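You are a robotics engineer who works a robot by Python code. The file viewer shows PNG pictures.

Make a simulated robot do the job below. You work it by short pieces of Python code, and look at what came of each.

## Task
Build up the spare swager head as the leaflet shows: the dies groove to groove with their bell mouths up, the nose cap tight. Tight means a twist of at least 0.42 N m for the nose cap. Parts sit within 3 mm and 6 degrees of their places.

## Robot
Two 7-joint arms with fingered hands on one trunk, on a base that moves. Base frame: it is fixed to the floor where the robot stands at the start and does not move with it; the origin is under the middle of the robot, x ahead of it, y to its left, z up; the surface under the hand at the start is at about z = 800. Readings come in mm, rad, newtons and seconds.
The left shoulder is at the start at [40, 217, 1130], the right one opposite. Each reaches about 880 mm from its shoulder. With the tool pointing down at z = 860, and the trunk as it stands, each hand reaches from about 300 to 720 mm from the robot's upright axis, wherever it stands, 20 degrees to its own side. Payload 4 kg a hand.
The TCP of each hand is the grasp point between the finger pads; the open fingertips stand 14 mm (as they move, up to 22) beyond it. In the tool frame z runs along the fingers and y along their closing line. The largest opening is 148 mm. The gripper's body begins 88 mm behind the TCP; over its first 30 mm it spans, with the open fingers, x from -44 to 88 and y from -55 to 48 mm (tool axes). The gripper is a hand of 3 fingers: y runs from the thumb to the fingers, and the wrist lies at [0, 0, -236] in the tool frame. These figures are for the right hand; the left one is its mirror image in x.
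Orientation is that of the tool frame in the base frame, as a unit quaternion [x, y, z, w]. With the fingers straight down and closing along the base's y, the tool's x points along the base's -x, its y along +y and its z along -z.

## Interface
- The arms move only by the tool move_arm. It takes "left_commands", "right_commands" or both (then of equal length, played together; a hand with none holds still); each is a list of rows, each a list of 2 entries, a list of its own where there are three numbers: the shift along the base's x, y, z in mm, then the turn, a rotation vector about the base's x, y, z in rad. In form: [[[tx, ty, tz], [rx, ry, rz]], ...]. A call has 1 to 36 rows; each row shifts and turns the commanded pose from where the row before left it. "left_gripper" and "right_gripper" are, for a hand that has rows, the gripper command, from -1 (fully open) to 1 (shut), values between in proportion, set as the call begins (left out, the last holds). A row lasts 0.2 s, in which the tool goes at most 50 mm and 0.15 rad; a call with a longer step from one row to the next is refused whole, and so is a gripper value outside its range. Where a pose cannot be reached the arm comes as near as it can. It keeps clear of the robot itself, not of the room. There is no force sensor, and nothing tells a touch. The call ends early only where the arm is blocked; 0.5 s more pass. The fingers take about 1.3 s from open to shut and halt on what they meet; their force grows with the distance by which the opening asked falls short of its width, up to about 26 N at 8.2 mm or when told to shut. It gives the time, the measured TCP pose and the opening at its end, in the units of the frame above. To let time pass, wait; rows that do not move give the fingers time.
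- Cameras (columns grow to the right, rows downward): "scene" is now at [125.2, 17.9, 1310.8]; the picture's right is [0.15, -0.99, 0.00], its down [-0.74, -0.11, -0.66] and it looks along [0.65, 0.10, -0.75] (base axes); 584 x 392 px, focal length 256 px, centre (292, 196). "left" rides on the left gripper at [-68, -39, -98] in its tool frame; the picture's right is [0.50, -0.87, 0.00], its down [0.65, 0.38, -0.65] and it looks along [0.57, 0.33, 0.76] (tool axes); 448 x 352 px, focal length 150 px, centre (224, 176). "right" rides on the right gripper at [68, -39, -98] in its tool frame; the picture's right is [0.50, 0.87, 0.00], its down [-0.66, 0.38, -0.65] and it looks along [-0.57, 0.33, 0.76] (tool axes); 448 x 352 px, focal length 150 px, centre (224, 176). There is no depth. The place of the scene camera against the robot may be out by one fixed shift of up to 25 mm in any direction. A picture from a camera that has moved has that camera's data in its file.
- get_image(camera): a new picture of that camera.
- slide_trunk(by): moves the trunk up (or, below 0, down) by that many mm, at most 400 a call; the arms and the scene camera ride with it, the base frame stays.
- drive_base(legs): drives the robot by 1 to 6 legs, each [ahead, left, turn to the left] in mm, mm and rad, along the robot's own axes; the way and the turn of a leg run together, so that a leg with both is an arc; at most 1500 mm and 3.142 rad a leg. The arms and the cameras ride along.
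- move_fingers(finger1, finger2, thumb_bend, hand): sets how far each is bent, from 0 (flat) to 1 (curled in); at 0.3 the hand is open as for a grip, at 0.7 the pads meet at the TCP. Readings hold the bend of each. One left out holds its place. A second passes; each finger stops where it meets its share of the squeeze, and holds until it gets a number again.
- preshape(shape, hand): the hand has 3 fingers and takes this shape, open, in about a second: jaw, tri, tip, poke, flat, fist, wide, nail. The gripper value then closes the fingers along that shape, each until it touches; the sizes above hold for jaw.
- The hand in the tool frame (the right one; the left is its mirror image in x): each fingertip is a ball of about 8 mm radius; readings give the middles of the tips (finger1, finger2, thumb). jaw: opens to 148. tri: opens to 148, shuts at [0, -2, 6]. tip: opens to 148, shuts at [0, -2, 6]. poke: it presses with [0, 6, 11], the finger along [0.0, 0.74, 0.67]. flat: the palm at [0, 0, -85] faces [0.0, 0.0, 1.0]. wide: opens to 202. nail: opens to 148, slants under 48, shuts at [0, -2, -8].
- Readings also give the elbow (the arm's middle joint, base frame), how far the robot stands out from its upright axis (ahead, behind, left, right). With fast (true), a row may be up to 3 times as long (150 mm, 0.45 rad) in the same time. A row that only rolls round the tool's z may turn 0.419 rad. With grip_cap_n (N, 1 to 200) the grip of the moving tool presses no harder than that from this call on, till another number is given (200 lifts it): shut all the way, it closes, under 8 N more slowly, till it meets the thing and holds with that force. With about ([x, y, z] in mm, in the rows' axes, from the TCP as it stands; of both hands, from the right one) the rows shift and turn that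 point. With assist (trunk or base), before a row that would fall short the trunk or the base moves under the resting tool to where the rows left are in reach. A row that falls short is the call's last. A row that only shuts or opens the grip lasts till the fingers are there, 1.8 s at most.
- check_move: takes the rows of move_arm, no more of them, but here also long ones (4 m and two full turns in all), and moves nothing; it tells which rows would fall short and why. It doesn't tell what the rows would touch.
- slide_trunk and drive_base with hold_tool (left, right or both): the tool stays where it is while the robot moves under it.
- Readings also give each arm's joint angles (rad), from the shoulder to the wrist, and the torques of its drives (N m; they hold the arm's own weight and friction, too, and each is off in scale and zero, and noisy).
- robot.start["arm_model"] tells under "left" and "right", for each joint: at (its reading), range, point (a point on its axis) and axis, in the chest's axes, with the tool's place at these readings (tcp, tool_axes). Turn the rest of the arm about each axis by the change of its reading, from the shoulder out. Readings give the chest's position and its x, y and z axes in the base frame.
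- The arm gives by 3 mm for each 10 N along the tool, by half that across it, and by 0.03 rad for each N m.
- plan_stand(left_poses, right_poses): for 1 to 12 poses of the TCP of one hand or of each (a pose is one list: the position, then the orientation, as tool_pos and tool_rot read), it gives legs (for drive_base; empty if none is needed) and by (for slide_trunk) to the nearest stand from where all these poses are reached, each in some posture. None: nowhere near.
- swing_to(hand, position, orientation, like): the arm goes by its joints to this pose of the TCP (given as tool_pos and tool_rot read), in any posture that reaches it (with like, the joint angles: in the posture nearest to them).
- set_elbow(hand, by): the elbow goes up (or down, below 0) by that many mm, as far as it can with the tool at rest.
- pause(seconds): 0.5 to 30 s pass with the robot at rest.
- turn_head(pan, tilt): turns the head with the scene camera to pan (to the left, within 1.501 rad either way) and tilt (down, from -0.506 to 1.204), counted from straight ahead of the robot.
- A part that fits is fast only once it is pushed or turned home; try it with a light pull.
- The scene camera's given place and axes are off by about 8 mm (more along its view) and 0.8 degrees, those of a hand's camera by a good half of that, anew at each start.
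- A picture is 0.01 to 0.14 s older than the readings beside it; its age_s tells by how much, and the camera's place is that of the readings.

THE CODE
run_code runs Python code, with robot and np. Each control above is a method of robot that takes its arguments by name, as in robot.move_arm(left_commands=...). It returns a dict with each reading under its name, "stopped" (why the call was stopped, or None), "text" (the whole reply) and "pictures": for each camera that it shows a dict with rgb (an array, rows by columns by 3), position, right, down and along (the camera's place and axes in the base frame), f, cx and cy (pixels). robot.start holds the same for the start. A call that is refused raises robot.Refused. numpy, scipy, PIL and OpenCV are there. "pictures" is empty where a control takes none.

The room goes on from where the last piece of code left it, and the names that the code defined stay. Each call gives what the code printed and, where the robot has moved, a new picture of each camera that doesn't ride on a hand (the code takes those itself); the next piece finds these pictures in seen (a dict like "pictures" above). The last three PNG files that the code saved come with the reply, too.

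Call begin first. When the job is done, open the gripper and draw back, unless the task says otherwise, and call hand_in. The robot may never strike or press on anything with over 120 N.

Request:
begin()

```text
The code runs in /workdir/runs/start0.
t: 0.0
left_tool_pos: [316.3, 400.2, 1090.8]
left_tool_rot: [0.001, 1.0, -0.001, 0.0]
left_gripper_width: 147.9
left_shape: jaw
left_bend: [0.3, 0.3, 0.3]
left_fingertips: [[-71.4, 41.8, 6.2], [71.1, 41.1, 6.1], [0.1, -82.3, 6.4]]
left_joint angles: [2.039, 1.337, -1.381, 2.089, -2.403, 2.85, -1.979]
left_joint torques: [7.38, -6.94, 5.97, -1.84, -0.09, 0.0, 0.06]
left_elbow: [135.4, 566.1, 1186.7]
right_tool_pos: [313.7, 25.2, 1091.5]
right_tool_rot: [0.0, 1.0, 0.0, 0.0]
right_gripper_width: 147.9
right_shape: jaw
right_bend: [0.3, 0.3, 0.3]
right_fingertips: [[70.9, 40.8, 5.7], [-70.8, 40.9, 6.2], [0.1, -81.9, 6.4]]
right_joint angles: [2.129, 0.187, -1.484, 1.976, 2.728, -1.841, 0.812]
right_joint torques: [14.73, 1.76, 5.27, -2.57, 0.04, -0.02, 0.0]
right_elbow: [345.2, -256.0, 1325.5]
trunk travel left (down, up): [-300.0, 206.0]
robot x, y, heading: [0.6, -2.3, 0.002]
stands out: [426.0, 276.0, 637.0, 313.0]
chest position: [3.2, 2.1, 1128.7]
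chest axes: [[1.0, 0.0, -0.0034], [0.0, 1.0, -0.0019], [0.0034, 0.0019, 1.0]]
head pan, tilt: [0.152, 0.846]
at 0 s; pictures: scene
```

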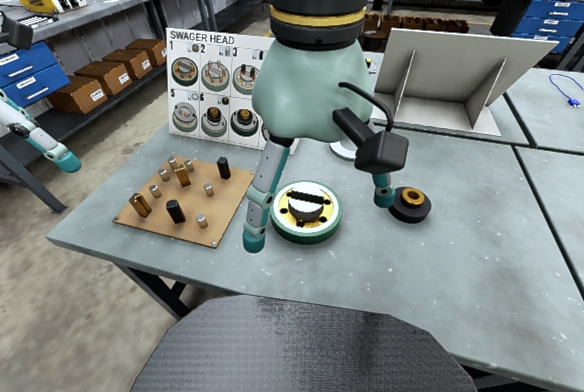

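```python
import numpy as np, cv2, json
from PIL import Image
from scipy.spatial.transform import Rotation as R
print(robot.start.keys())
print(robot.start['arm_model'])
def save(pic,name,scale=2,crop=None):
    im=pic['rgb']
    if crop is not None:
        x0,y0,x1,y1=crop; im=im[y0:y1,x0:x1]
    im=cv2.resize(im,None,fx=scale,fy=scale,interpolation=cv2.INTER_CUBIC)
    Image.fromarray(im).save(name)
def grab(c):
    r=robot.get_image(camera=c)
    return r['pictures'][c]
for c in ['left','right','scene']:
    p=grab(c); save(p,c+'.png',2)
    print({k:v for k,v in p.items() if k!='rgb'})
```

```text
dict_keys(['stopped', 'text', 't', 'left_tool_pos', 'left_tool_rot', 'left_gripper_width', 'left_shape', 'left_bend', 'left_fingertips', 'left_joint angles', 'left_joint torques', 'left_elbow', 'right_tool_pos', 'right_tool_rot', 'right_gripper_width', 'right_shape', 'right_bend', 'right_fingertips', 'right_joint angles', 'right_joint torques', 'right_elbow', 'trunk travel left (down, up)', 'robot x, y, heading', 'stands out', 'chest position', 'chest axes', 'head pan, tilt', 'pictures', 'arm_model'])
{'left': {'at': [2.0382, 1.33622, -1.37968, 2.08881, -2.40349, 2.84942, -1.97833], 'range': [[-1.15192, 2.96706], [-0.40143, 2.56563], [-2.56563, 2.56563], [0.03491, 2.51327], [-2.86234, 2.86234], [-2.86234, 2.86234], [-3.00197, 3.00197]], 'point': [[36.1, 144.3, 1.2], [36.1, 214.4, 1.4], [58.8, 321.0, 13.1], [134.8, 562.7, 58.6], [201.5, 524.2, 112.2], [307.7, 395.6, 200.9], [308.0, 395.7, 145.9]], 'axis': [[0.0, -1.0, -0.0019], [-0.4536, -0.0017, 0.8912], [-0.2071, -0.9724, -0.1072], [0.61, -0.0426, -0.7913], [-0.5619, 0.6807, -0.4699], [-0.3463, 0.7939, 0.4998], [-0.0064, -0.0024, 1.0]], 'slides': [False, False, False, False, False, False, False], 'tcp': [309.2, 396.1, -34.8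], 'tool_axes': [[-1.0, 0.0002, -0.0064], [0.0002, 1.0, 0.0024], [0.0064, 0.0024, -1.0]]}, 'right': {'at': [2.12983, 0.18623, -1.48283, 1.97641, 2.7283, -1.8415, 0.81245], 'range': [[-1.15192, 2.96706], [-0.40143, 2.56563], [-2.56563, 2.56563], [0.03491, 2.51327], [-2.86234, 2.86234], [-2.86234, 2.86234], [-3.00197, 3.00197]], 'point': [[36.1, -148.6, 0.7], [36.1, -218.7, 0.5], [127.2, -239.1, 57.9], [343.0, -257.3, 197.1], [347.1, -164.3, 209.5], [304.1, 19.4, 200.7], [304.4, 19.7, 145.7]], 'axis': [[0.0, -1.0, -0.0019], [0.5333, 0.0016, -0.8459], [0.8313, -0.1861, 0.5237], [-0.545, -0.0878, 0.8338], [-0.2277, 0.9726, -0.0463], [0.599, 0.631, -0.4931], [0.0066, 0.0049, -1.0]], 'slides': [False, False, False, False, False, False, False], 'tcp': [305.6, 20.5, -35.0], 'tool_axes': [[-1.0, 0.0002, -0.0066], [0.0002, 1.0, 0.0049], [0.0066, 0.0049, -1.0]]}}
{'position': array([ 383.9,  361.8, 1186.9]), 'right': array([-0.4989, -0.8666,  0.0017]), 'down': array([-0.656 ,  0.3789,  0.6526]), 'along': array([-0.5663,  0.3245, -0.7577]), 'f': 149.6, 'cx': 224.0, 'cy': 176.0, 'age_s': 0.091}
{'position': array([ 244.2,  -16. , 1187.7]), 'right': array([-0.4997,  0.8661,  0.0014]), 'down': array([0.6543, 0.3764, 0.6559]), 'along': array([ 0.5675,  0.3287, -0.7549]), 'f': 149.6, 'cx': 224.0, 'cy': 176.0, 'age_s': 0.123}
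{'position': array([ 125.2,   17.9, 1310.8]), 'right': array([ 0.1512, -0.9885,  0.0014]), 'down': array([-0.7424, -0.1145, -0.6602]), 'along': array([ 0.6527,  0.0988, -0.7511]), 'f': 255.6, 'cx': 292.0, 'cy': 196.0, 'age_s': 0.121}
at 0 s; pictures: left.png, right.png, scene.png
```

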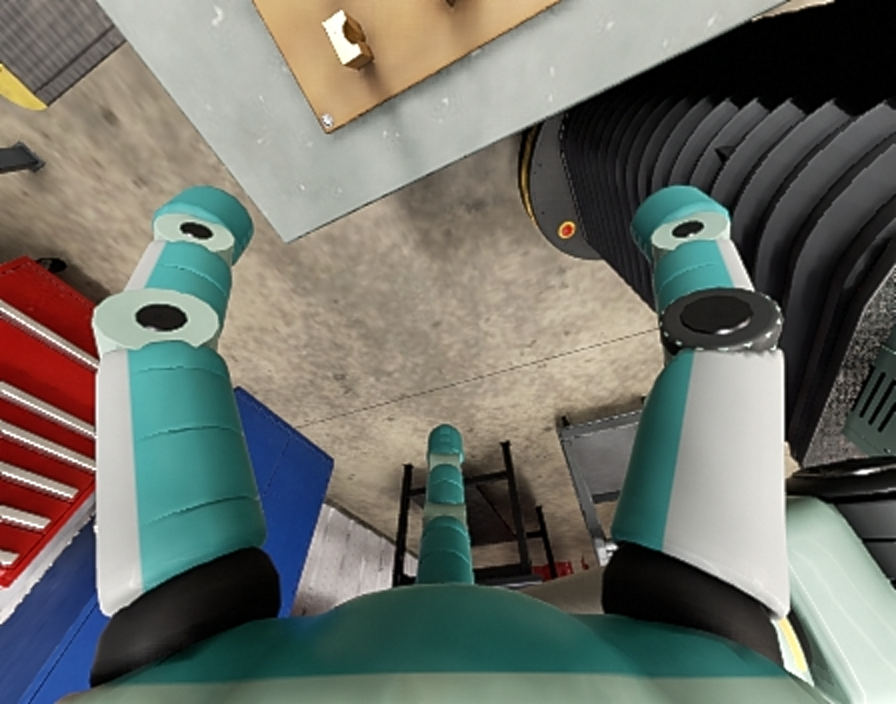

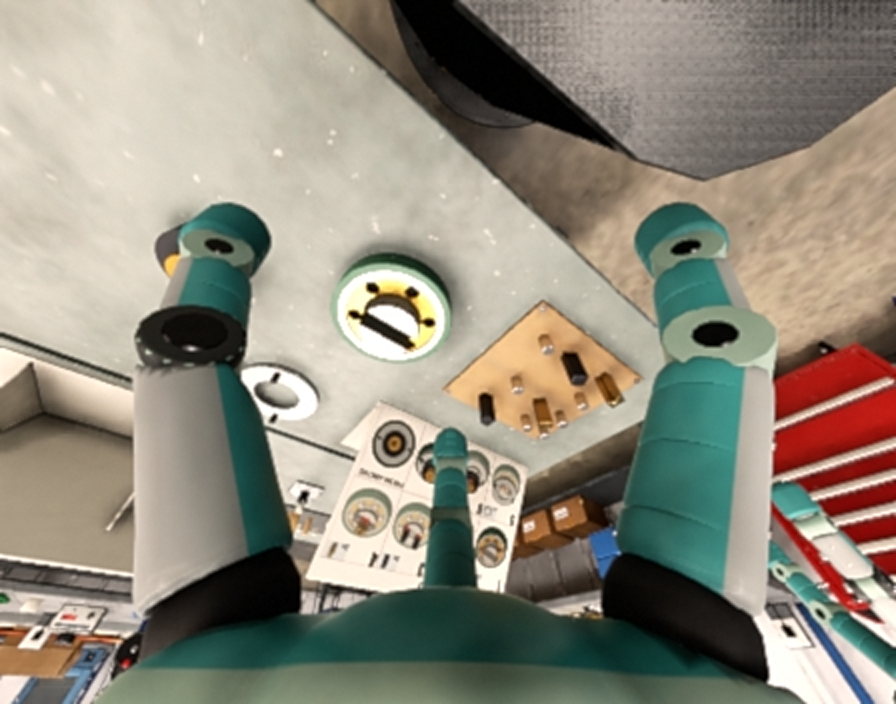

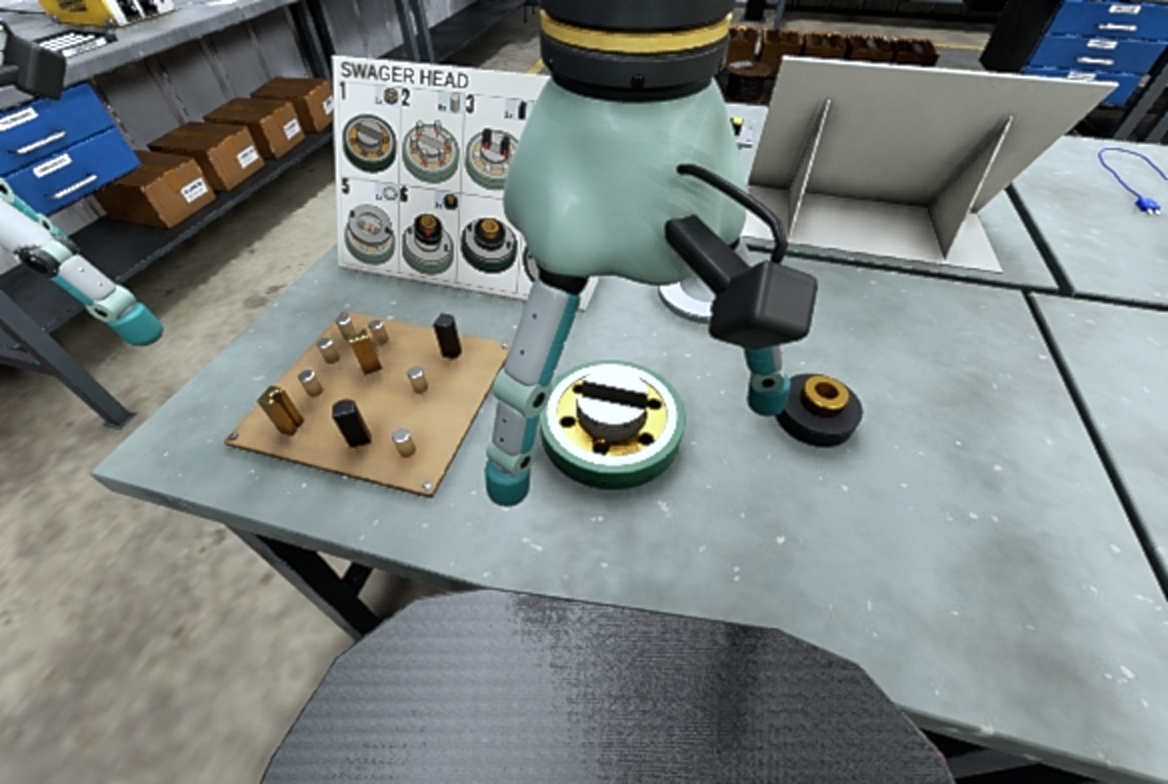

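```python
S={'r':robot.start}
def upd(r):
    S['r']=r
    if r.get('stopped'): print('STOPPED:',r['stopped'])
    return r
def pose(h):
    r=S['r']; return np.array(r[h+'_tool_pos'],float), R.from_quat(r[h+'_tool_rot'])
CMD={h:pose(h) for h in ['left','right']}
def rows_to(p0,R0,p1,R1,step=40,astep=0.12,nmin=1):
    d=np.array(p1,float)-p0; rv=(R1*R0.inv()).as_rotvec()
    n=int(max(nmin,np.ceil(np.linalg.norm(d)/step),np.ceil(np.linalg.norm(rv)/astep)))
    return [[(d/n).tolist(),(rv/n).tolist()] for _ in range(n)]
def st(h=None):
    r=S['r']
    for hh in ([h] if h else ['left','right']):
        p,Rr=pose(hh)
        print(hh,'t',r['t'],p,'rot',np.round(Rr.as_quat(),3),'w',r[hh+'_gripper_width'],'j',r[hh+'_joint angles'])
r=upd(robot.move_arm(right_commands=[[[-3,-40,5],[0,0,0]]]*8))
print(r['text'])
```

```text
t: 2.0
left_tool_pos: [316.3, 399.8, 1090.7]
left_tool_rot: [0.001, 1.0, -0.001, 0.0]
left_gripper_width: 147.9
left_shape: jaw
left_bend: [0.3, 0.3, 0.3]
left_fingertips: [[-71.4, 41.8, 6.2], [71.1, 41.1, 6.1], [0.1, -82.3, 6.4]]
left_joint angles: [2.037, 1.337, -1.381, 2.086, -2.403, 2.848, -1.981]
left_joint torques: [7.88, -6.44, 5.98, -1.47, -0.07, 0.07, 0.04]
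left_elbow: [137.8, 565.6, 1182.4]
right_tool_pos: [301.3, -178.3, 1114.9]
right_tool_rot: [0.004, 1.0, 0.003, 0.003]
right_gripper_width: 147.9
right_shape: jaw
right_bend: [0.3, 0.3, 0.3]
right_fingertips: [[70.9, 40.8, 5.7], [-70.8, 40.9, 6.2], [0.1, -81.9, 6.4]]
right_joint angles: [2.615, 0.733, -1.991, 2.251, 2.866, -1.689, 0.237]
right_joint torques: [10.42, -4.83, 4.23, -3.18, 0.08, 0.0, 0.01]
right_elbow: [197.1, -438.3, 1373.6]
right hand out of reach, approached as far as the arm can: row 6 (row 6: joint 5 at its end (1 is at the shoulder); short by 39.0 mm and 0.017 rad)
right joints allow a turn about the tool's z of: [2.967, -3.316]
trunk travel left (down, up): [-300.0, 206.0]
robot x, y, heading: [0.6, -2.3, 0.002]
stands out: [411.0, 276.0, 636.0, 513.0]
chest position: [2.7, 0.2, 1128.7]
chest axes: [[1.0, -0.0001, -0.003], [0.0001, 1.0, -0.001], [0.003, 0.001, 1.0]]
head pan, tilt: [0.152, 0.846]
at 2 s; pictures: scene
```

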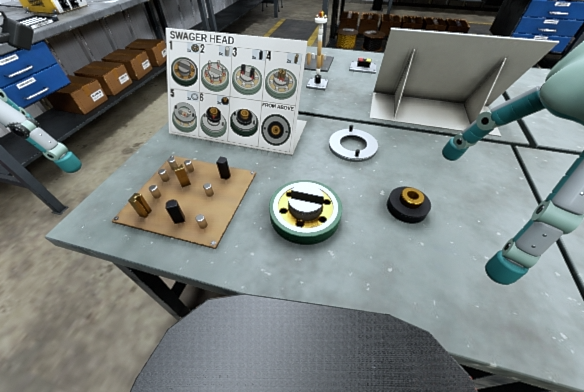

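```python
p=grab('scene'); 
save(p,'a.png',7,(160,20,315,160)); save(p,'b.png',6,(100,140,270,260)); save(p,'c.png',6,(255,115,445,255))
def ray(p,u,v):
    d=p['along']+p['right']*(u-p['cx'])/p['f']+p['down']*(v-p['cy'])/p['f']
    return d/np.linalg.norm(d)
def hit(p,u,v,z):
    d=ray(p,u,v); o=np.array(p['position']); return o+d*(z-o[2])/d[2]
def proj(p,X):
    d=np.array(X)-p['position']; z=d@p['along']
    return np.array([p['cx']+p['f']*(d@p['right'])/z, p['cy']+p['f']*(d@p['down'])/z])
for n,(u,v,z) in dict(head=(305,205,830),ring=(353,144,805),cap=(409,203,815),lf1=(168,133,800),lf2=(296,153,800),b1=(113,221,800),b2=(215,247,800),b3=(254,172,800),b4=(170,156,800),tc=(46,238,800)).items():
    print(n,hit(p,u,v,z))
```

```text
head [518.69635874  44.71332228 830.        ]
ring [813.86345534 -76.29852285 805.        ]
cap [ 577.21691875 -212.96149049  815.        ]
lf1 [786.67808069 543.60592577 800.        ]
lf2 [747.49318393  98.97866171 800.        ]
b1 [421.75942852 505.24636037 800.        ]
b2 [390.42819968 233.30461091 800.        ]
b3 [643.72832252 207.23231211 800.        ]
b4 [674.21037021 481.07732576 800.        ]
tc [353.70399085 629.58454609 800.        ]
at 2 s; pictures: a.png, b.png, c.png
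```

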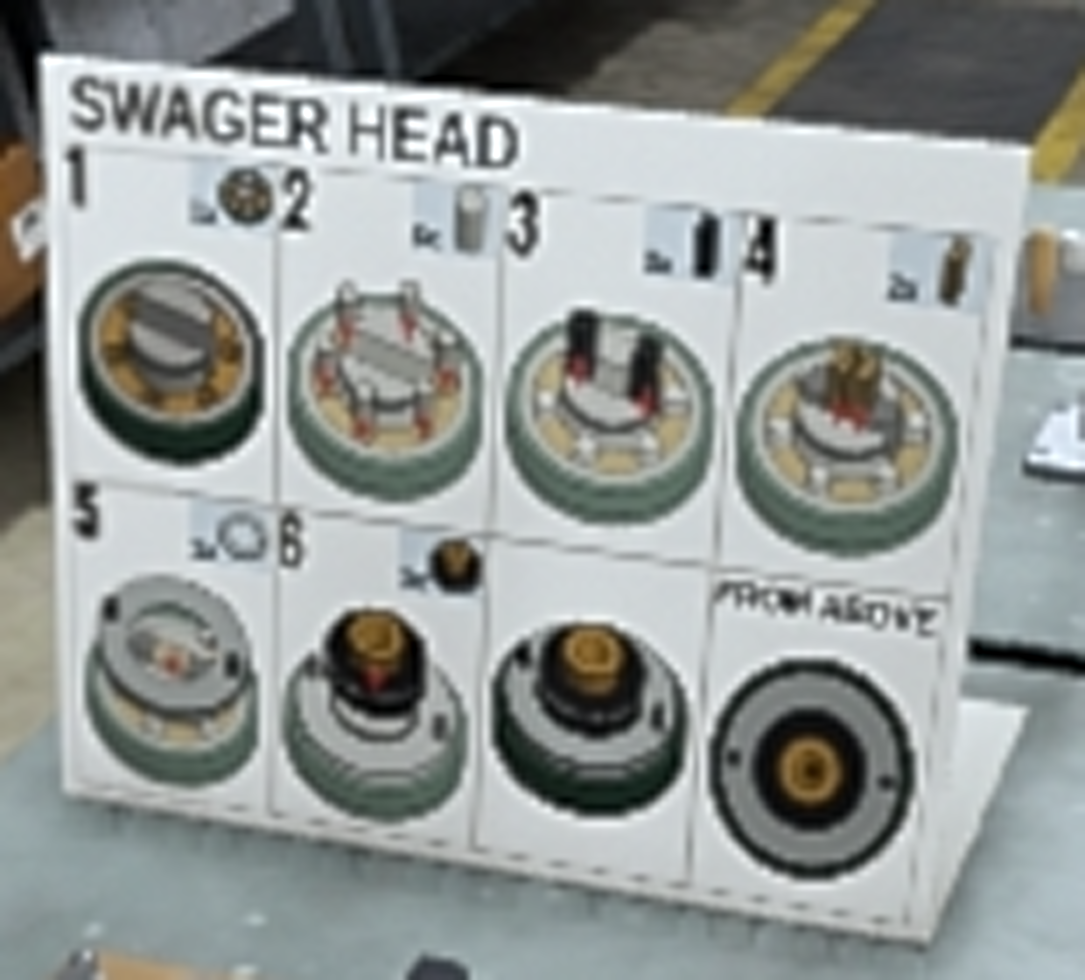

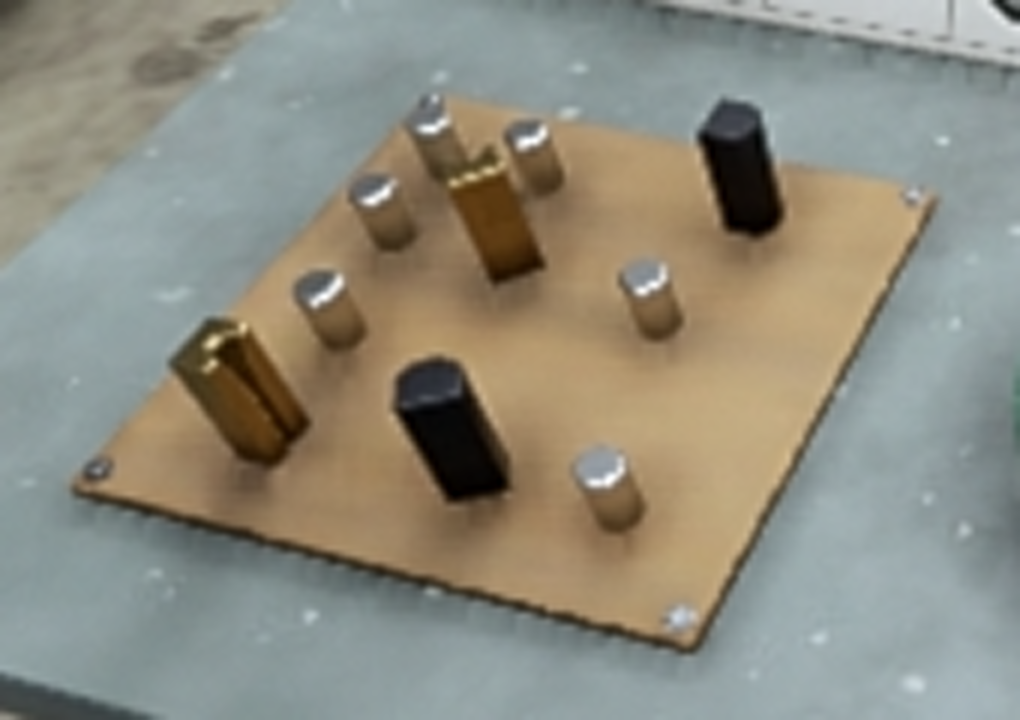

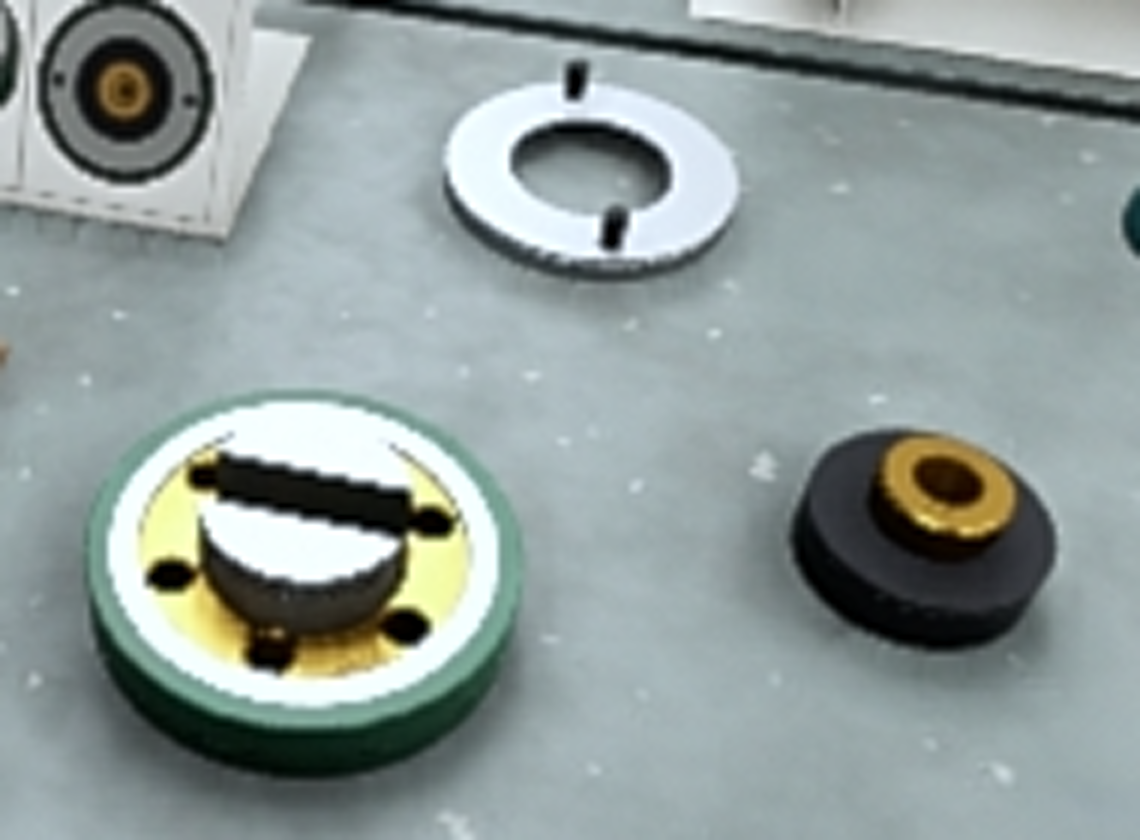

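```python
import datetime; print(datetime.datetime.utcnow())
AM=robot.start['arm_model']
def fk(h,q,r=None,allpts=False):
    r=r or S['r']; m=AM[h]
    C=np.array(r['chest axes']).T; c0=np.array(r['chest position'])
    T=np.eye(4); pts=[]
    for i in range(7):
        a=np.array(m['axis'][i]); a=a/np.linalg.norm(a); p=np.array(m['point'][i])
        pts.append(T[:3,:3]@p+T[:3,3])
        Ri=R.from_rotvec(a*(q[i]-m['at'][i])).as_matrix()
        Ti=np.eye(4); Ti[:3,:3]=Ri; Ti[:3,3]=p-Ri@p
        T=T@Ti
    tcp=T[:3,:3]@np.array(m['tcp'])+T[:3,3]
    Rt=T[:3,:3]@np.array(m['tool_axes']).T
    if allpts: return C@tcp+c0, R.from_matrix(C@Rt), [C@p+c0 for p in pts]
    return C@tcp+c0, R.from_matrix(C@Rt)
for h in ['left','right']:
    p,Rr=fk(h,S['r'][h+'_joint angles']); print(p,Rr.as_quat(),pose(h)[0],pose(h)[1].as_quat())
# camera mounts
CAM={}
for h in ['left','right']:
    r=robot.get_image(camera=h); upd(r); pc=r['pictures'][h]
    p,Rr=pose(h)
    Mc=np.array([pc['right'],pc['down'],pc['along']]).T
    CAM[h]=(Rr.inv().apply(pc['position']-p), Rr.inv()*R.from_matrix(Mc))
    print(h,CAM[h][0],CAM[h][1].as_matrix().T)
print(r['text'])
```

```text
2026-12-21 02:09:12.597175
[ 312.13774055  396.7383402  1092.14696811] [ 4.20610012e-04  9.99999592e-01 -8.20928626e-05  7.94892395e-04] [ 316.3  399.8 1090.7] [ 0.001     0.999999 -0.001     0.      ]
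[ 296.04415964 -180.48993557 1116.80819341] [0.00400689 0.99997042 0.00351673 0.00554335] [ 301.3 -178.3 1114.9] [0.00399993 0.999983   0.00299995 0.00299995]
Traceback (most recent call last):
  File "code4", line 24, in <module>
    p,Rr=pose(h)
         ~~~~^^^
  File "code2", line 8, in pose
    r=S['r']; return np.array(r[h+'_tool_pos'],float), R.from_quat(r[h+'_tool_rot'])
                              ~^^^^^^^^^^^^^^^
KeyError: 'left_tool_pos'
at 2 s; pictures: none, as the robot has not moved
```

```python
def rd(s=0.5):
    return upd(robot.pause(seconds=s))
rd()
CAM={}
for h in ['left','right']:
    pc=grab(h)
    p,Rr=pose(h)
    Mc=np.array([pc['right'],pc['down'],pc['along']]).T
    CAM[h]=(Rr.inv().apply(pc['position']-p), Rr.inv()*R.from_matrix(Mc))
    print(h,CAM[h][0],CAM[h][1].as_matrix().T)
from scipy.optimize import least_squares
def ik(h,p,Rr,q0,w=0.01):
    rg=np.array(AM[h]['range']); q0=np.clip(q0,rg[:,0]+0.03,rg[:,1]-0.03)
    def f(q):
        pp,RR=fk(h,q)
        return np.r_[(pp-p),(RR*Rr.inv()).as_rotvec()*300,w*(q-q0)*30]
    s=least_squares(f,q0,bounds=(rg[:,0]+0.02,rg[:,1]-0.02))
    return s.x,np.linalg.norm(s.fun[:6])
def down(yaw):
    # fingers straight down; yaw 0 = start orientation (tool y along base +y)
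    return R.from_euler('z',yaw,degrees=True)*R.from_quat([0,1,0,0])
def cam2tool(h,cpos,along,up):
    a=np.array(along,float);a/=np.linalg.norm(a)
    rt=np.cross(a,np.array(up,float)); rt/=np.linalg.norm(rt); dn=np.cross(a,rt)
    Rc=R.from_matrix(np.array([rt,dn,a]).T)
    Rt=Rc*CAM[h][1].inv()
    return np.array(cpos)-Rt.apply(CAM[h][0]),Rt
p=grab('scene')
# leaflet top corners
for u,v in [(166,28),(307.5,41)]:
    for z in [1000,1050,1100]: print(hit(p,u,v,z))
```

```text
left [-67.67665665 -38.35664669 -95.92334335] [[ 0.49707639 -0.8677055  -0.00149263]
 [ 0.65606957  0.37696268 -0.65381332]
 [ 0.56788008  0.32401589  0.75665442]]
right [ 69.50912129 -38.87987728 -96.953067  ] [[ 5.00046848e-01  8.65998268e-01  3.87939343e-04]
 [-6.55862184e-01  3.79002006e-01 -6.52841693e-01]
 [-5.65506805e-01  3.26196996e-01  7.57494273e-01]]
[1169.84633055  665.10458422 1000.        ]
[1001.59997985  560.70912636 1050.        ]
[ 833.35362915  456.3136685  1100.        ]
[1111.01953989  112.87908928 1000.        ]
[ 952.24305246   97.38020176 1050.        ]
[ 793.46656504   81.88131424 1100.        ]
at 3 s; pictures: scene
```

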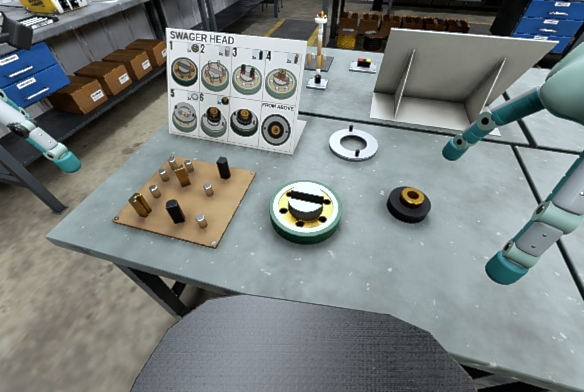

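```python
def goto_rows(h,p1,R1,step=40,astep=0.12,nmin=1):
    p0,R0=pose(h); return rows_to(p0,R0,p1,R1,step,astep,nmin)
q=np.array(S['r']['left_joint angles'])
for yaw in [0,-30,-60,-90,-120,-150,-180,30,60,90,120,150,180]:
    q1,e=ik('left',np.array([550,330,1000.]),down(yaw),q if yaw not in (30,) else np.array(S['r']['left_joint angles']))
    q=q1
    print(yaw,np.round(q1,2),round(e,1),np.round(fk('left',q1,allpts=True)[2][3]))
```

```text
0 [ 1.62  0.79 -1.3   1.39 -2.5   2.4  -1.88] 0.0 [ 315.  455. 1152.]
-30 [ 1.67  0.8  -1.38  1.39 -2.41  2.33 -2.35] 0.0 [ 312.  457. 1162.]
-60 [ 1.71  0.81 -1.46  1.39 -2.32  2.26 -2.83] 0.0 [ 310.  458. 1172.]
-90 [ 2.21  0.72 -2.33  1.52 -1.57  1.53 -2.98] 24.2 [ 284.  438. 1285.]
-120 [ 2.35  0.67 -2.55  1.85 -1.61  1.16 -2.98] 94.7 [ 267.  428. 1322.]
-150 [ 2.34  0.66 -2.55  2.08 -1.93  1.05 -2.98] 158.2 [ 272.  424. 1320.]
-180 [ 2.3   0.59 -2.55  2.26 -2.25  1.02 -2.98] 220.3 [ 288.  403. 1321.]
30 [ 1.56  0.78 -1.19  1.39 -2.64  2.51 -1.44] 0.0 [ 318.  452. 1139.]
60 [ 1.51  0.77 -1.1   1.39 -2.78  2.62 -1.01] 0.0 [ 321.  448. 1128.]
90 [ 1.49  0.76 -1.07  1.39 -2.84  2.68 -0.54] 0.0 [ 322.  447. 1123.]
120 [ 1.49  0.76 -1.07  1.39 -2.84  2.68 -0.01] 0.0 [ 322.  447. 1123.]
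150 [ 1.49  0.76 -1.07  1.39 -2.84  2.68  0.51] 0.0 [ 322.  447. 1123.]
180 [ 1.49  0.76 -1.07  1.39 -2.84  2.68  1.03] 0.0 [ 322.  446. 1123.]
at 3 s; pictures: none, as the robot has not moved
```

```python
def mv(h,rows,**kw):
    r=None
    for i in range(0,len(rows),36):
        k=dict(kw); k[h+'_commands']=rows[i:i+36]
        r=upd(robot.move_arm(**k))
        for line in r['text'].split('\n'):
            if 'out of reach' in line or 'blocked' in line or 'short' in line: print('!!',line)
        if r['stopped']: break
    return r
def go(h,p1,R1=None,step=40,astep=0.12,nmin=1,**kw):
    if R1 is None: R1=pose(h)[1]
    return mv(h,goto_rows(h,p1,R1,step,astep,nmin),**kw)
go('left',[480,380,1050],down(100)); go('left',[560,330,1050],down(210)); st('left')
p=grab('left'); save(p,'a.png',2.5)
```

```text
left t 10.2 [ 559.8  329.3 1048.5] rot [ 0.966  0.257 -0.003 -0.001] w 147.9 j [1.805, 0.757, -1.454, 1.3, -2.395, 2.41, 1.744]
at 10 s; pictures: scene, a.png
```

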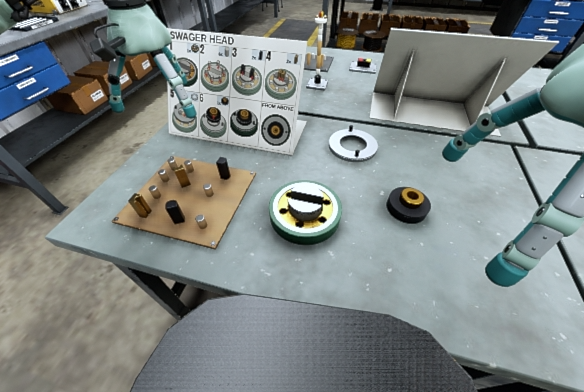

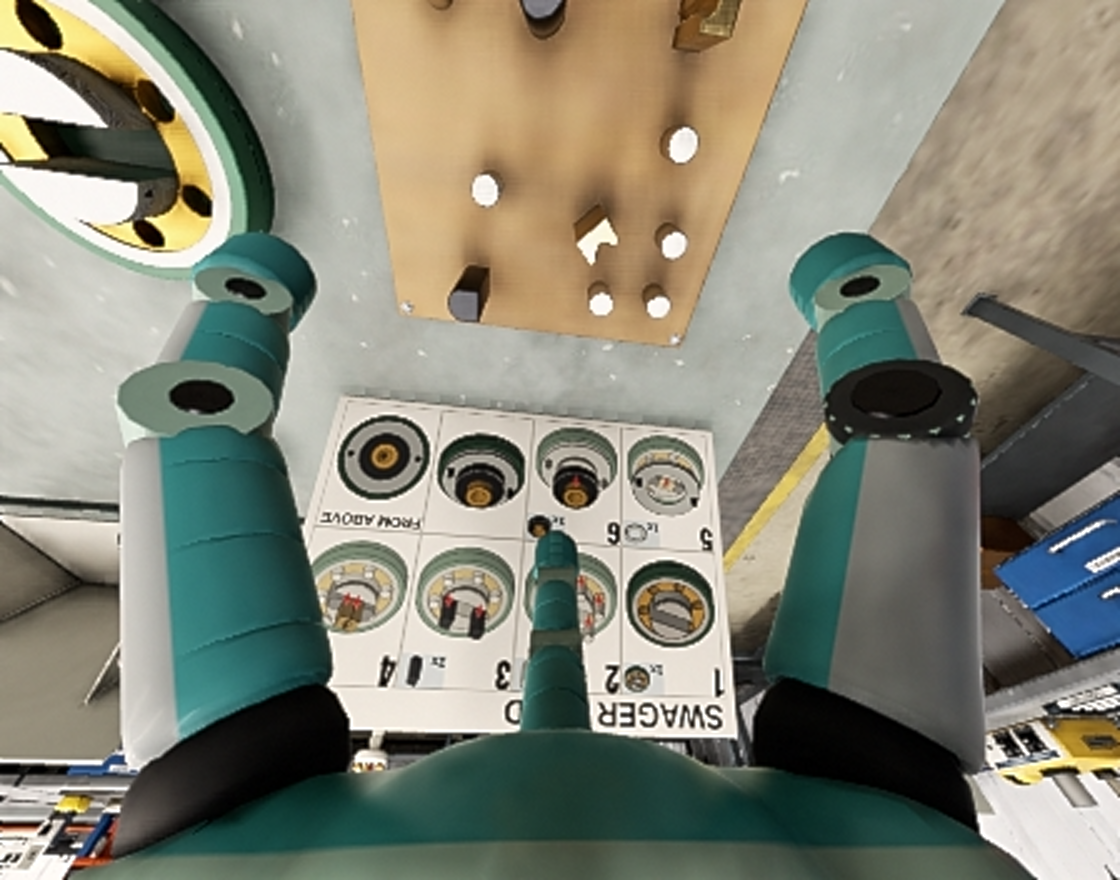

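```python
def tri(obs):
    A=np.zeros((3,3));b=np.zeros(3)
    for p,u,v in obs:
        d=ray(p,u,v);M=np.eye(3)-np.outer(d,d);A+=M;b+=M@np.array(p['position'])
    X=np.linalg.solve(A,b)
    return X,[np.round(proj(p,X)-[u,v],1).tolist() for p,u,v in obs]
pl=p; ps=grab('scene')
print(tri([(pl,342/2.5,396/2.5),(ps,292.5,154)]))
print(tri([(pl,712/2.5,433/2.5),(ps,169,133)]))
print(tri([(pl,737/2.5,735/2.5),(ps,166,28)]))
print(tri([(pl,406/2.5,307/2.5),(ps,252,172.5)]))
print(tri([(pl,676/2.5,339/2.5),(ps,172,156.8)]))
```

```text
(array([698.26304529, 104.48586019, 830.37649269]), [[-0.9, 1.8], [-0.8, 1.5]])
(array([722.17407645, 485.55197944, 852.69506775]), [[0.6, -0.5], [0.5, -0.3]])
(array([ 892.08963116,  488.21337839, 1074.75159138]), [[3.0, 4.9], [2.2, 3.5]])
(array([601.75809991, 198.94393298, 836.892299  ]), [[-0.6, 1.1], [-0.6, 0.7]])
(array([622.42224229, 429.59228364, 848.08648014]), [[0.5, -0.4], [0.4, -0.2]])
at 10 s; pictures: none, as the robot has not moved
```

```python
Rl=R.from_euler('y',-35,degrees=True)*down(210)
print(robot.check_move(left_commands=goto_rows('left',[730,340,1080],Rl))['text'])
go('left',[730,340,1080],Rl); st('left')
p=grab('left'); Image.fromarray(cv2.resize(p['rgb'][::-1,::-1],None,fx=3,fy=3,interpolation=cv2.INTER_CUBIC)).save('a.png')
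```

```text
every row is in reach
left fingertips at the last pose, as now bent (base frame): [[699.0, 270.0, 1053.0], [800.0, 341.0, 1124.0], [699.0, 412.0, 1053.0]]
left t 12.0 [ 727.8  342.6 1082.3] rot [0.921 0.245 0.291 0.08 ] w 147.9 j [1.632, 0.656, -1.122, 1.105, -2.531, 1.747, 1.929]
at 12 s; pictures: scene, a.png
```

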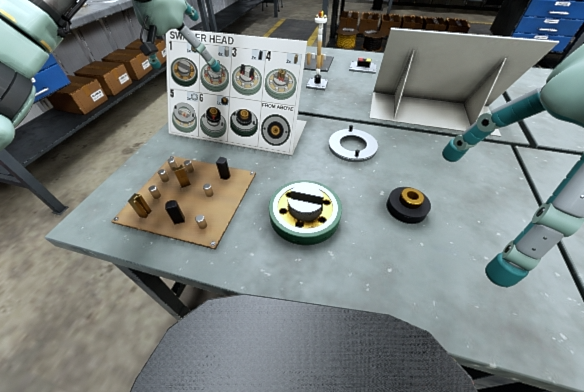

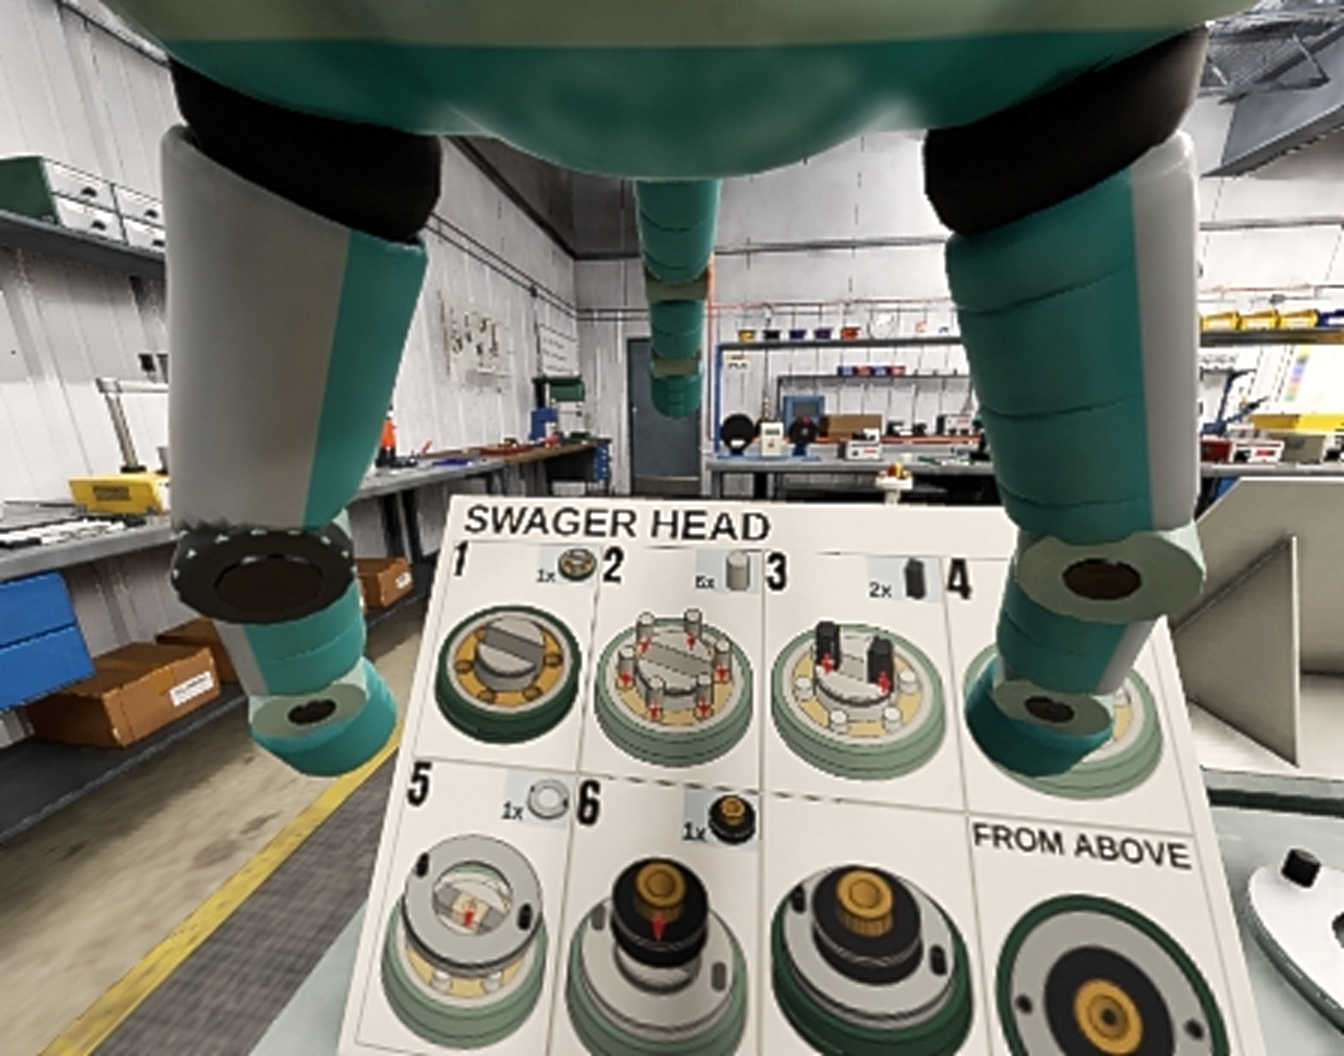

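```python
pl2=p
def fl(u,v,s=3): return (448-u/s, 352-v/s)
print(tri([(pl,737/2.5,735/2.5),(pl2,*fl(452,495))]))
print(tri([(pl,384/2.5,456/2.5),(pl2,*fl(1110,1017))]))
print(tri([(pl,575/2.5,495/2.5),(pl2,*fl(659,884))]))
go('left',[750,230,1080],Rl); st('left')
def saveflip(p,name,s=3,crop=None):
    im=p['rgb'][::-1,::-1]
    if crop is not None:
        x0,y0,x1,y1=crop; im=im[y0:y1,x0:x1]
    Image.fromarray(cv2.resize(im,None,fx=s,fy=s,interpolation=cv2.INTER_CUBIC)).save(name)
p=grab('left'); saveflip(p,'a.png',5,(100,150,350,352))
```

```text
(array([ 910.86019207,  491.73031698, 1063.26748945]), [[0.0, 0.3], [0.1, -0.3]])
(array([743.39500896, 148.81464753, 864.25261363]), [[0.4, -0.3], [-0.6, 0.6]])
(array([789.88877254, 346.45275088, 877.8100249 ]), [[0.3, -0.0], [-0.6, 0.1]])
left t 13.2 [ 753.5  225.7 1079.8] rot [0.92  0.25  0.291 0.074] w 147.9 j [1.695, 0.429, -1.244, 1.018, -2.538, 1.719, 2.117]
at 13 s; pictures: scene, a.png
```

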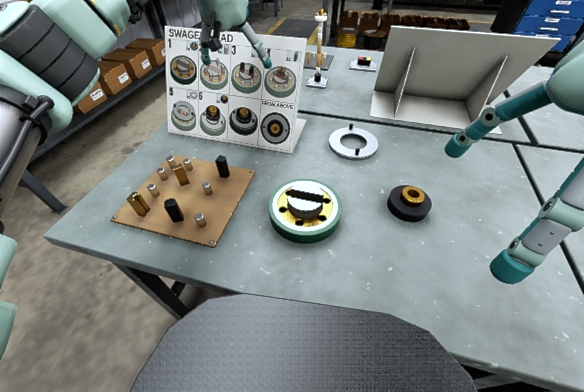

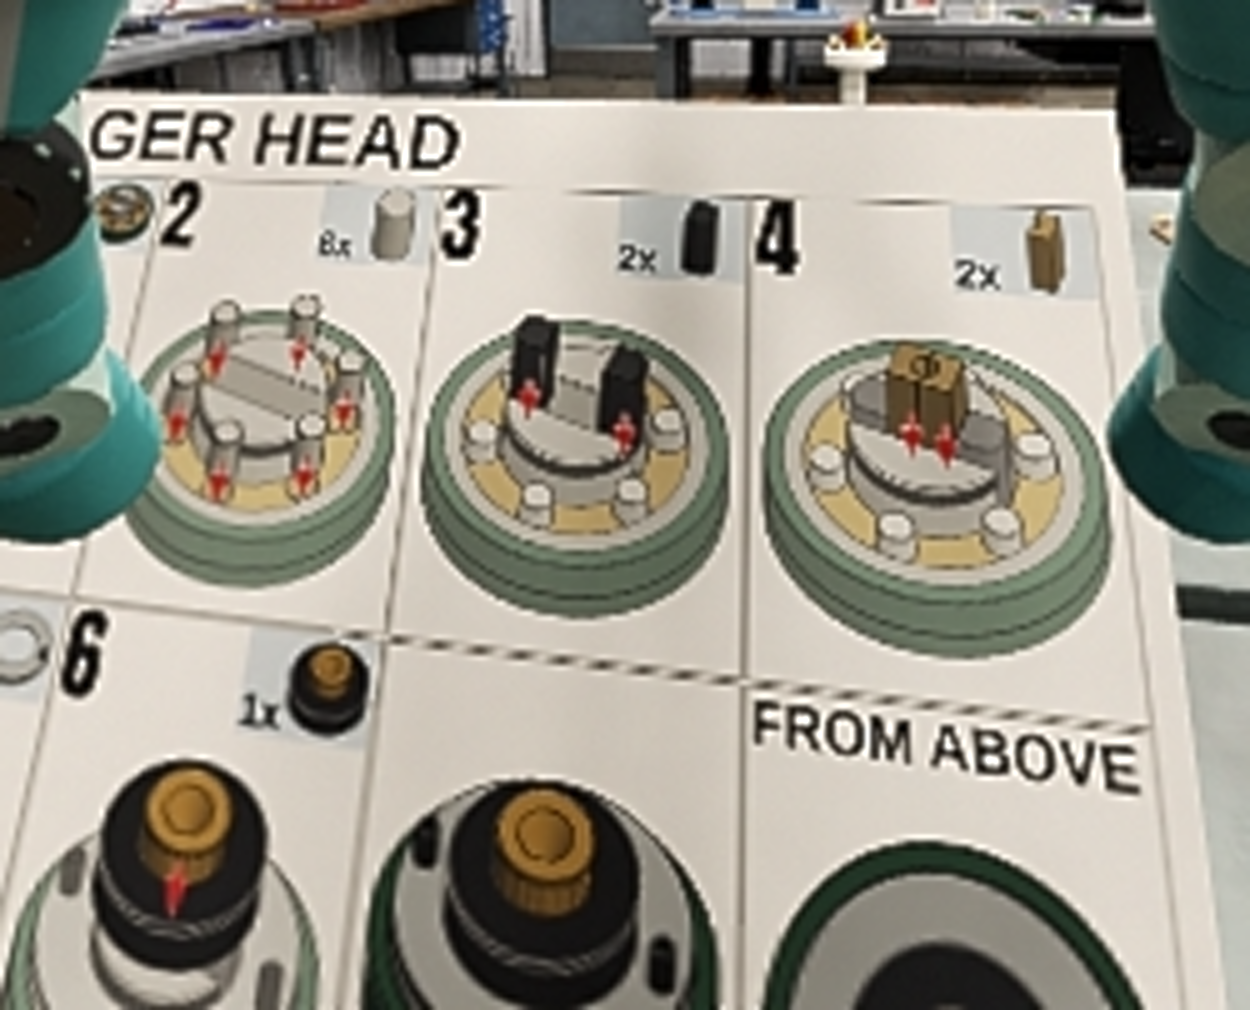

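```python
Rl2=R.from_euler('y',-25,degrees=True)*down(215)
go('left',[742,215,1035],Rl2); st('left')
p=grab('left'); saveflip(p,'a.png',6,(120,130,330,300))
go('left',[700,215,1050],Rl2); go('left',[715,420,1000],Rl); 
p=grab('left'); saveflip(p,'b.png',5,(110,140,350,352))
```

```text
left t 14.1 [ 742.1  216.2 1035. ] rot [0.932 0.292 0.205 0.066] w 147.9 j [1.677, 0.358, -1.276, 0.862, -2.484, 1.808, 2.084]
at 17 s; pictures: scene, a.png, b.png
```

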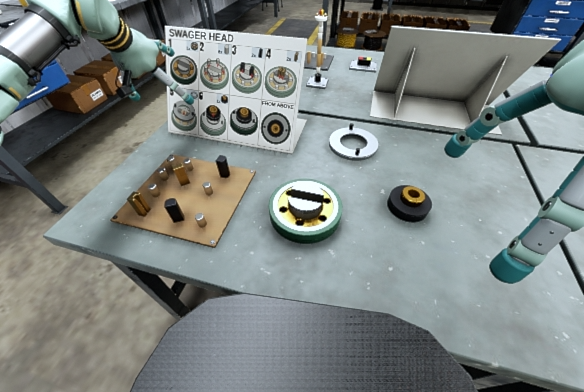

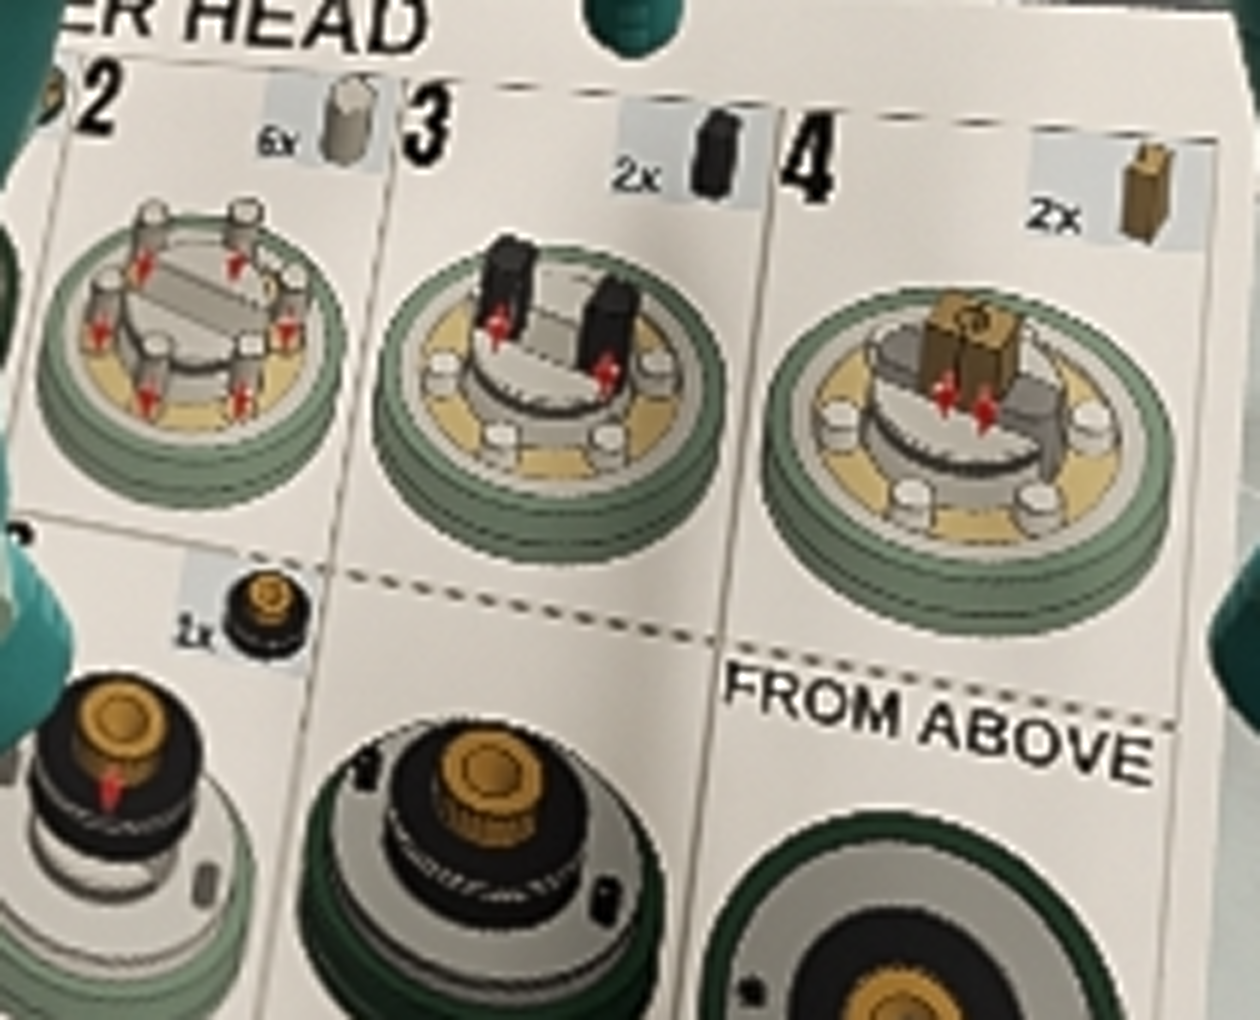

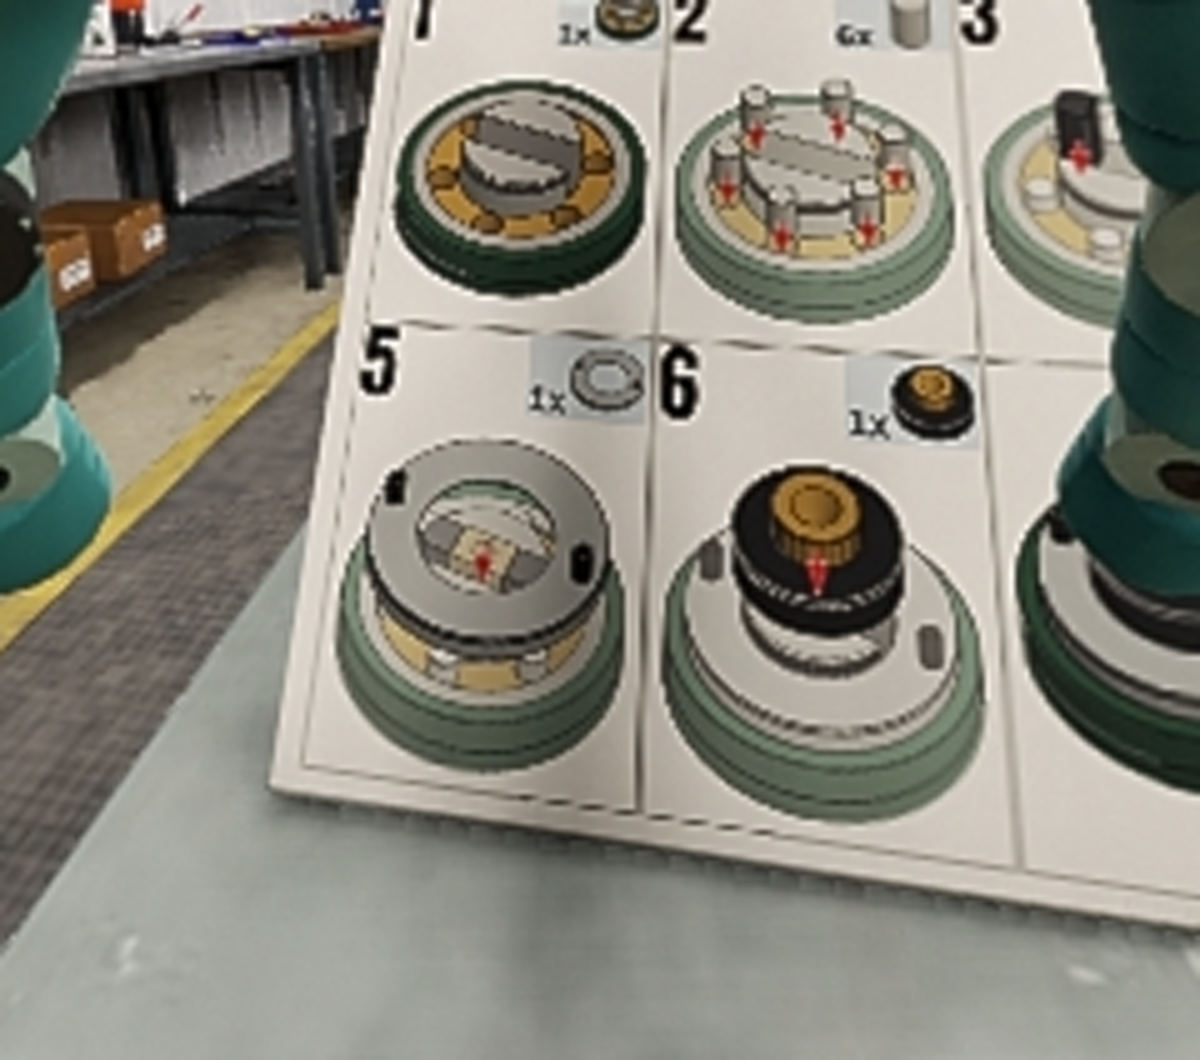

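```python
PICS={}
def snap(h,name,settle=0.5):
    rd(settle)
    p=dict(grab(h)); p['tp'],p['tR']=pose(h); p['h']=h; p['q']=np.array(S['r'][h+'_joint angles']); p['name']=name; p['r']=S['r']
    PICS[name]=p; return p
def mosaic(ims,name,cols=2,s=1.5):
    ims=[cv2.resize(i,None,fx=s,fy=s,interpolation=cv2.INTER_CUBIC) for i in ims]
    H=max(i.shape[0] for i in ims);W=max(i.shape[1] for i in ims)
    rows=int(np.ceil(len(ims)/cols)); M=np.zeros((rows*H,cols*W,3),np.uint8)
    for k,i in enumerate(ims): M[(k//cols)*H:(k//cols)*H+i.shape[0],(k%cols)*W:(k%cols)*W+i.shape[1]]=i
    Image.fromarray(M).save(name)
go('left',[620,400,1030],down(210)); go('left',[470,350,980],down(210)); a=snap('left','b0')
go('left',[520,280,980],down(300-20)); b=snap('left','b1')
go('left',[560,380,980],down(150)); go('left',[540,400,980],down(120)); c=snap('left','b2')
go('left',[570,350,980],down(30)); d=snap('left','b3')
mosaic([x['rgb'] for x in (a,b,c,d)],'a.png')
st('left')
```

```text
left t 34.1 [571.8 350.  979.6] rot [-0.256  0.967  0.     0.001] w 147.9 j [1.862, 0.791, -1.812, 1.307, -1.995, 1.936, -1.185]
at 34 s; pictures: scene, a.png
```

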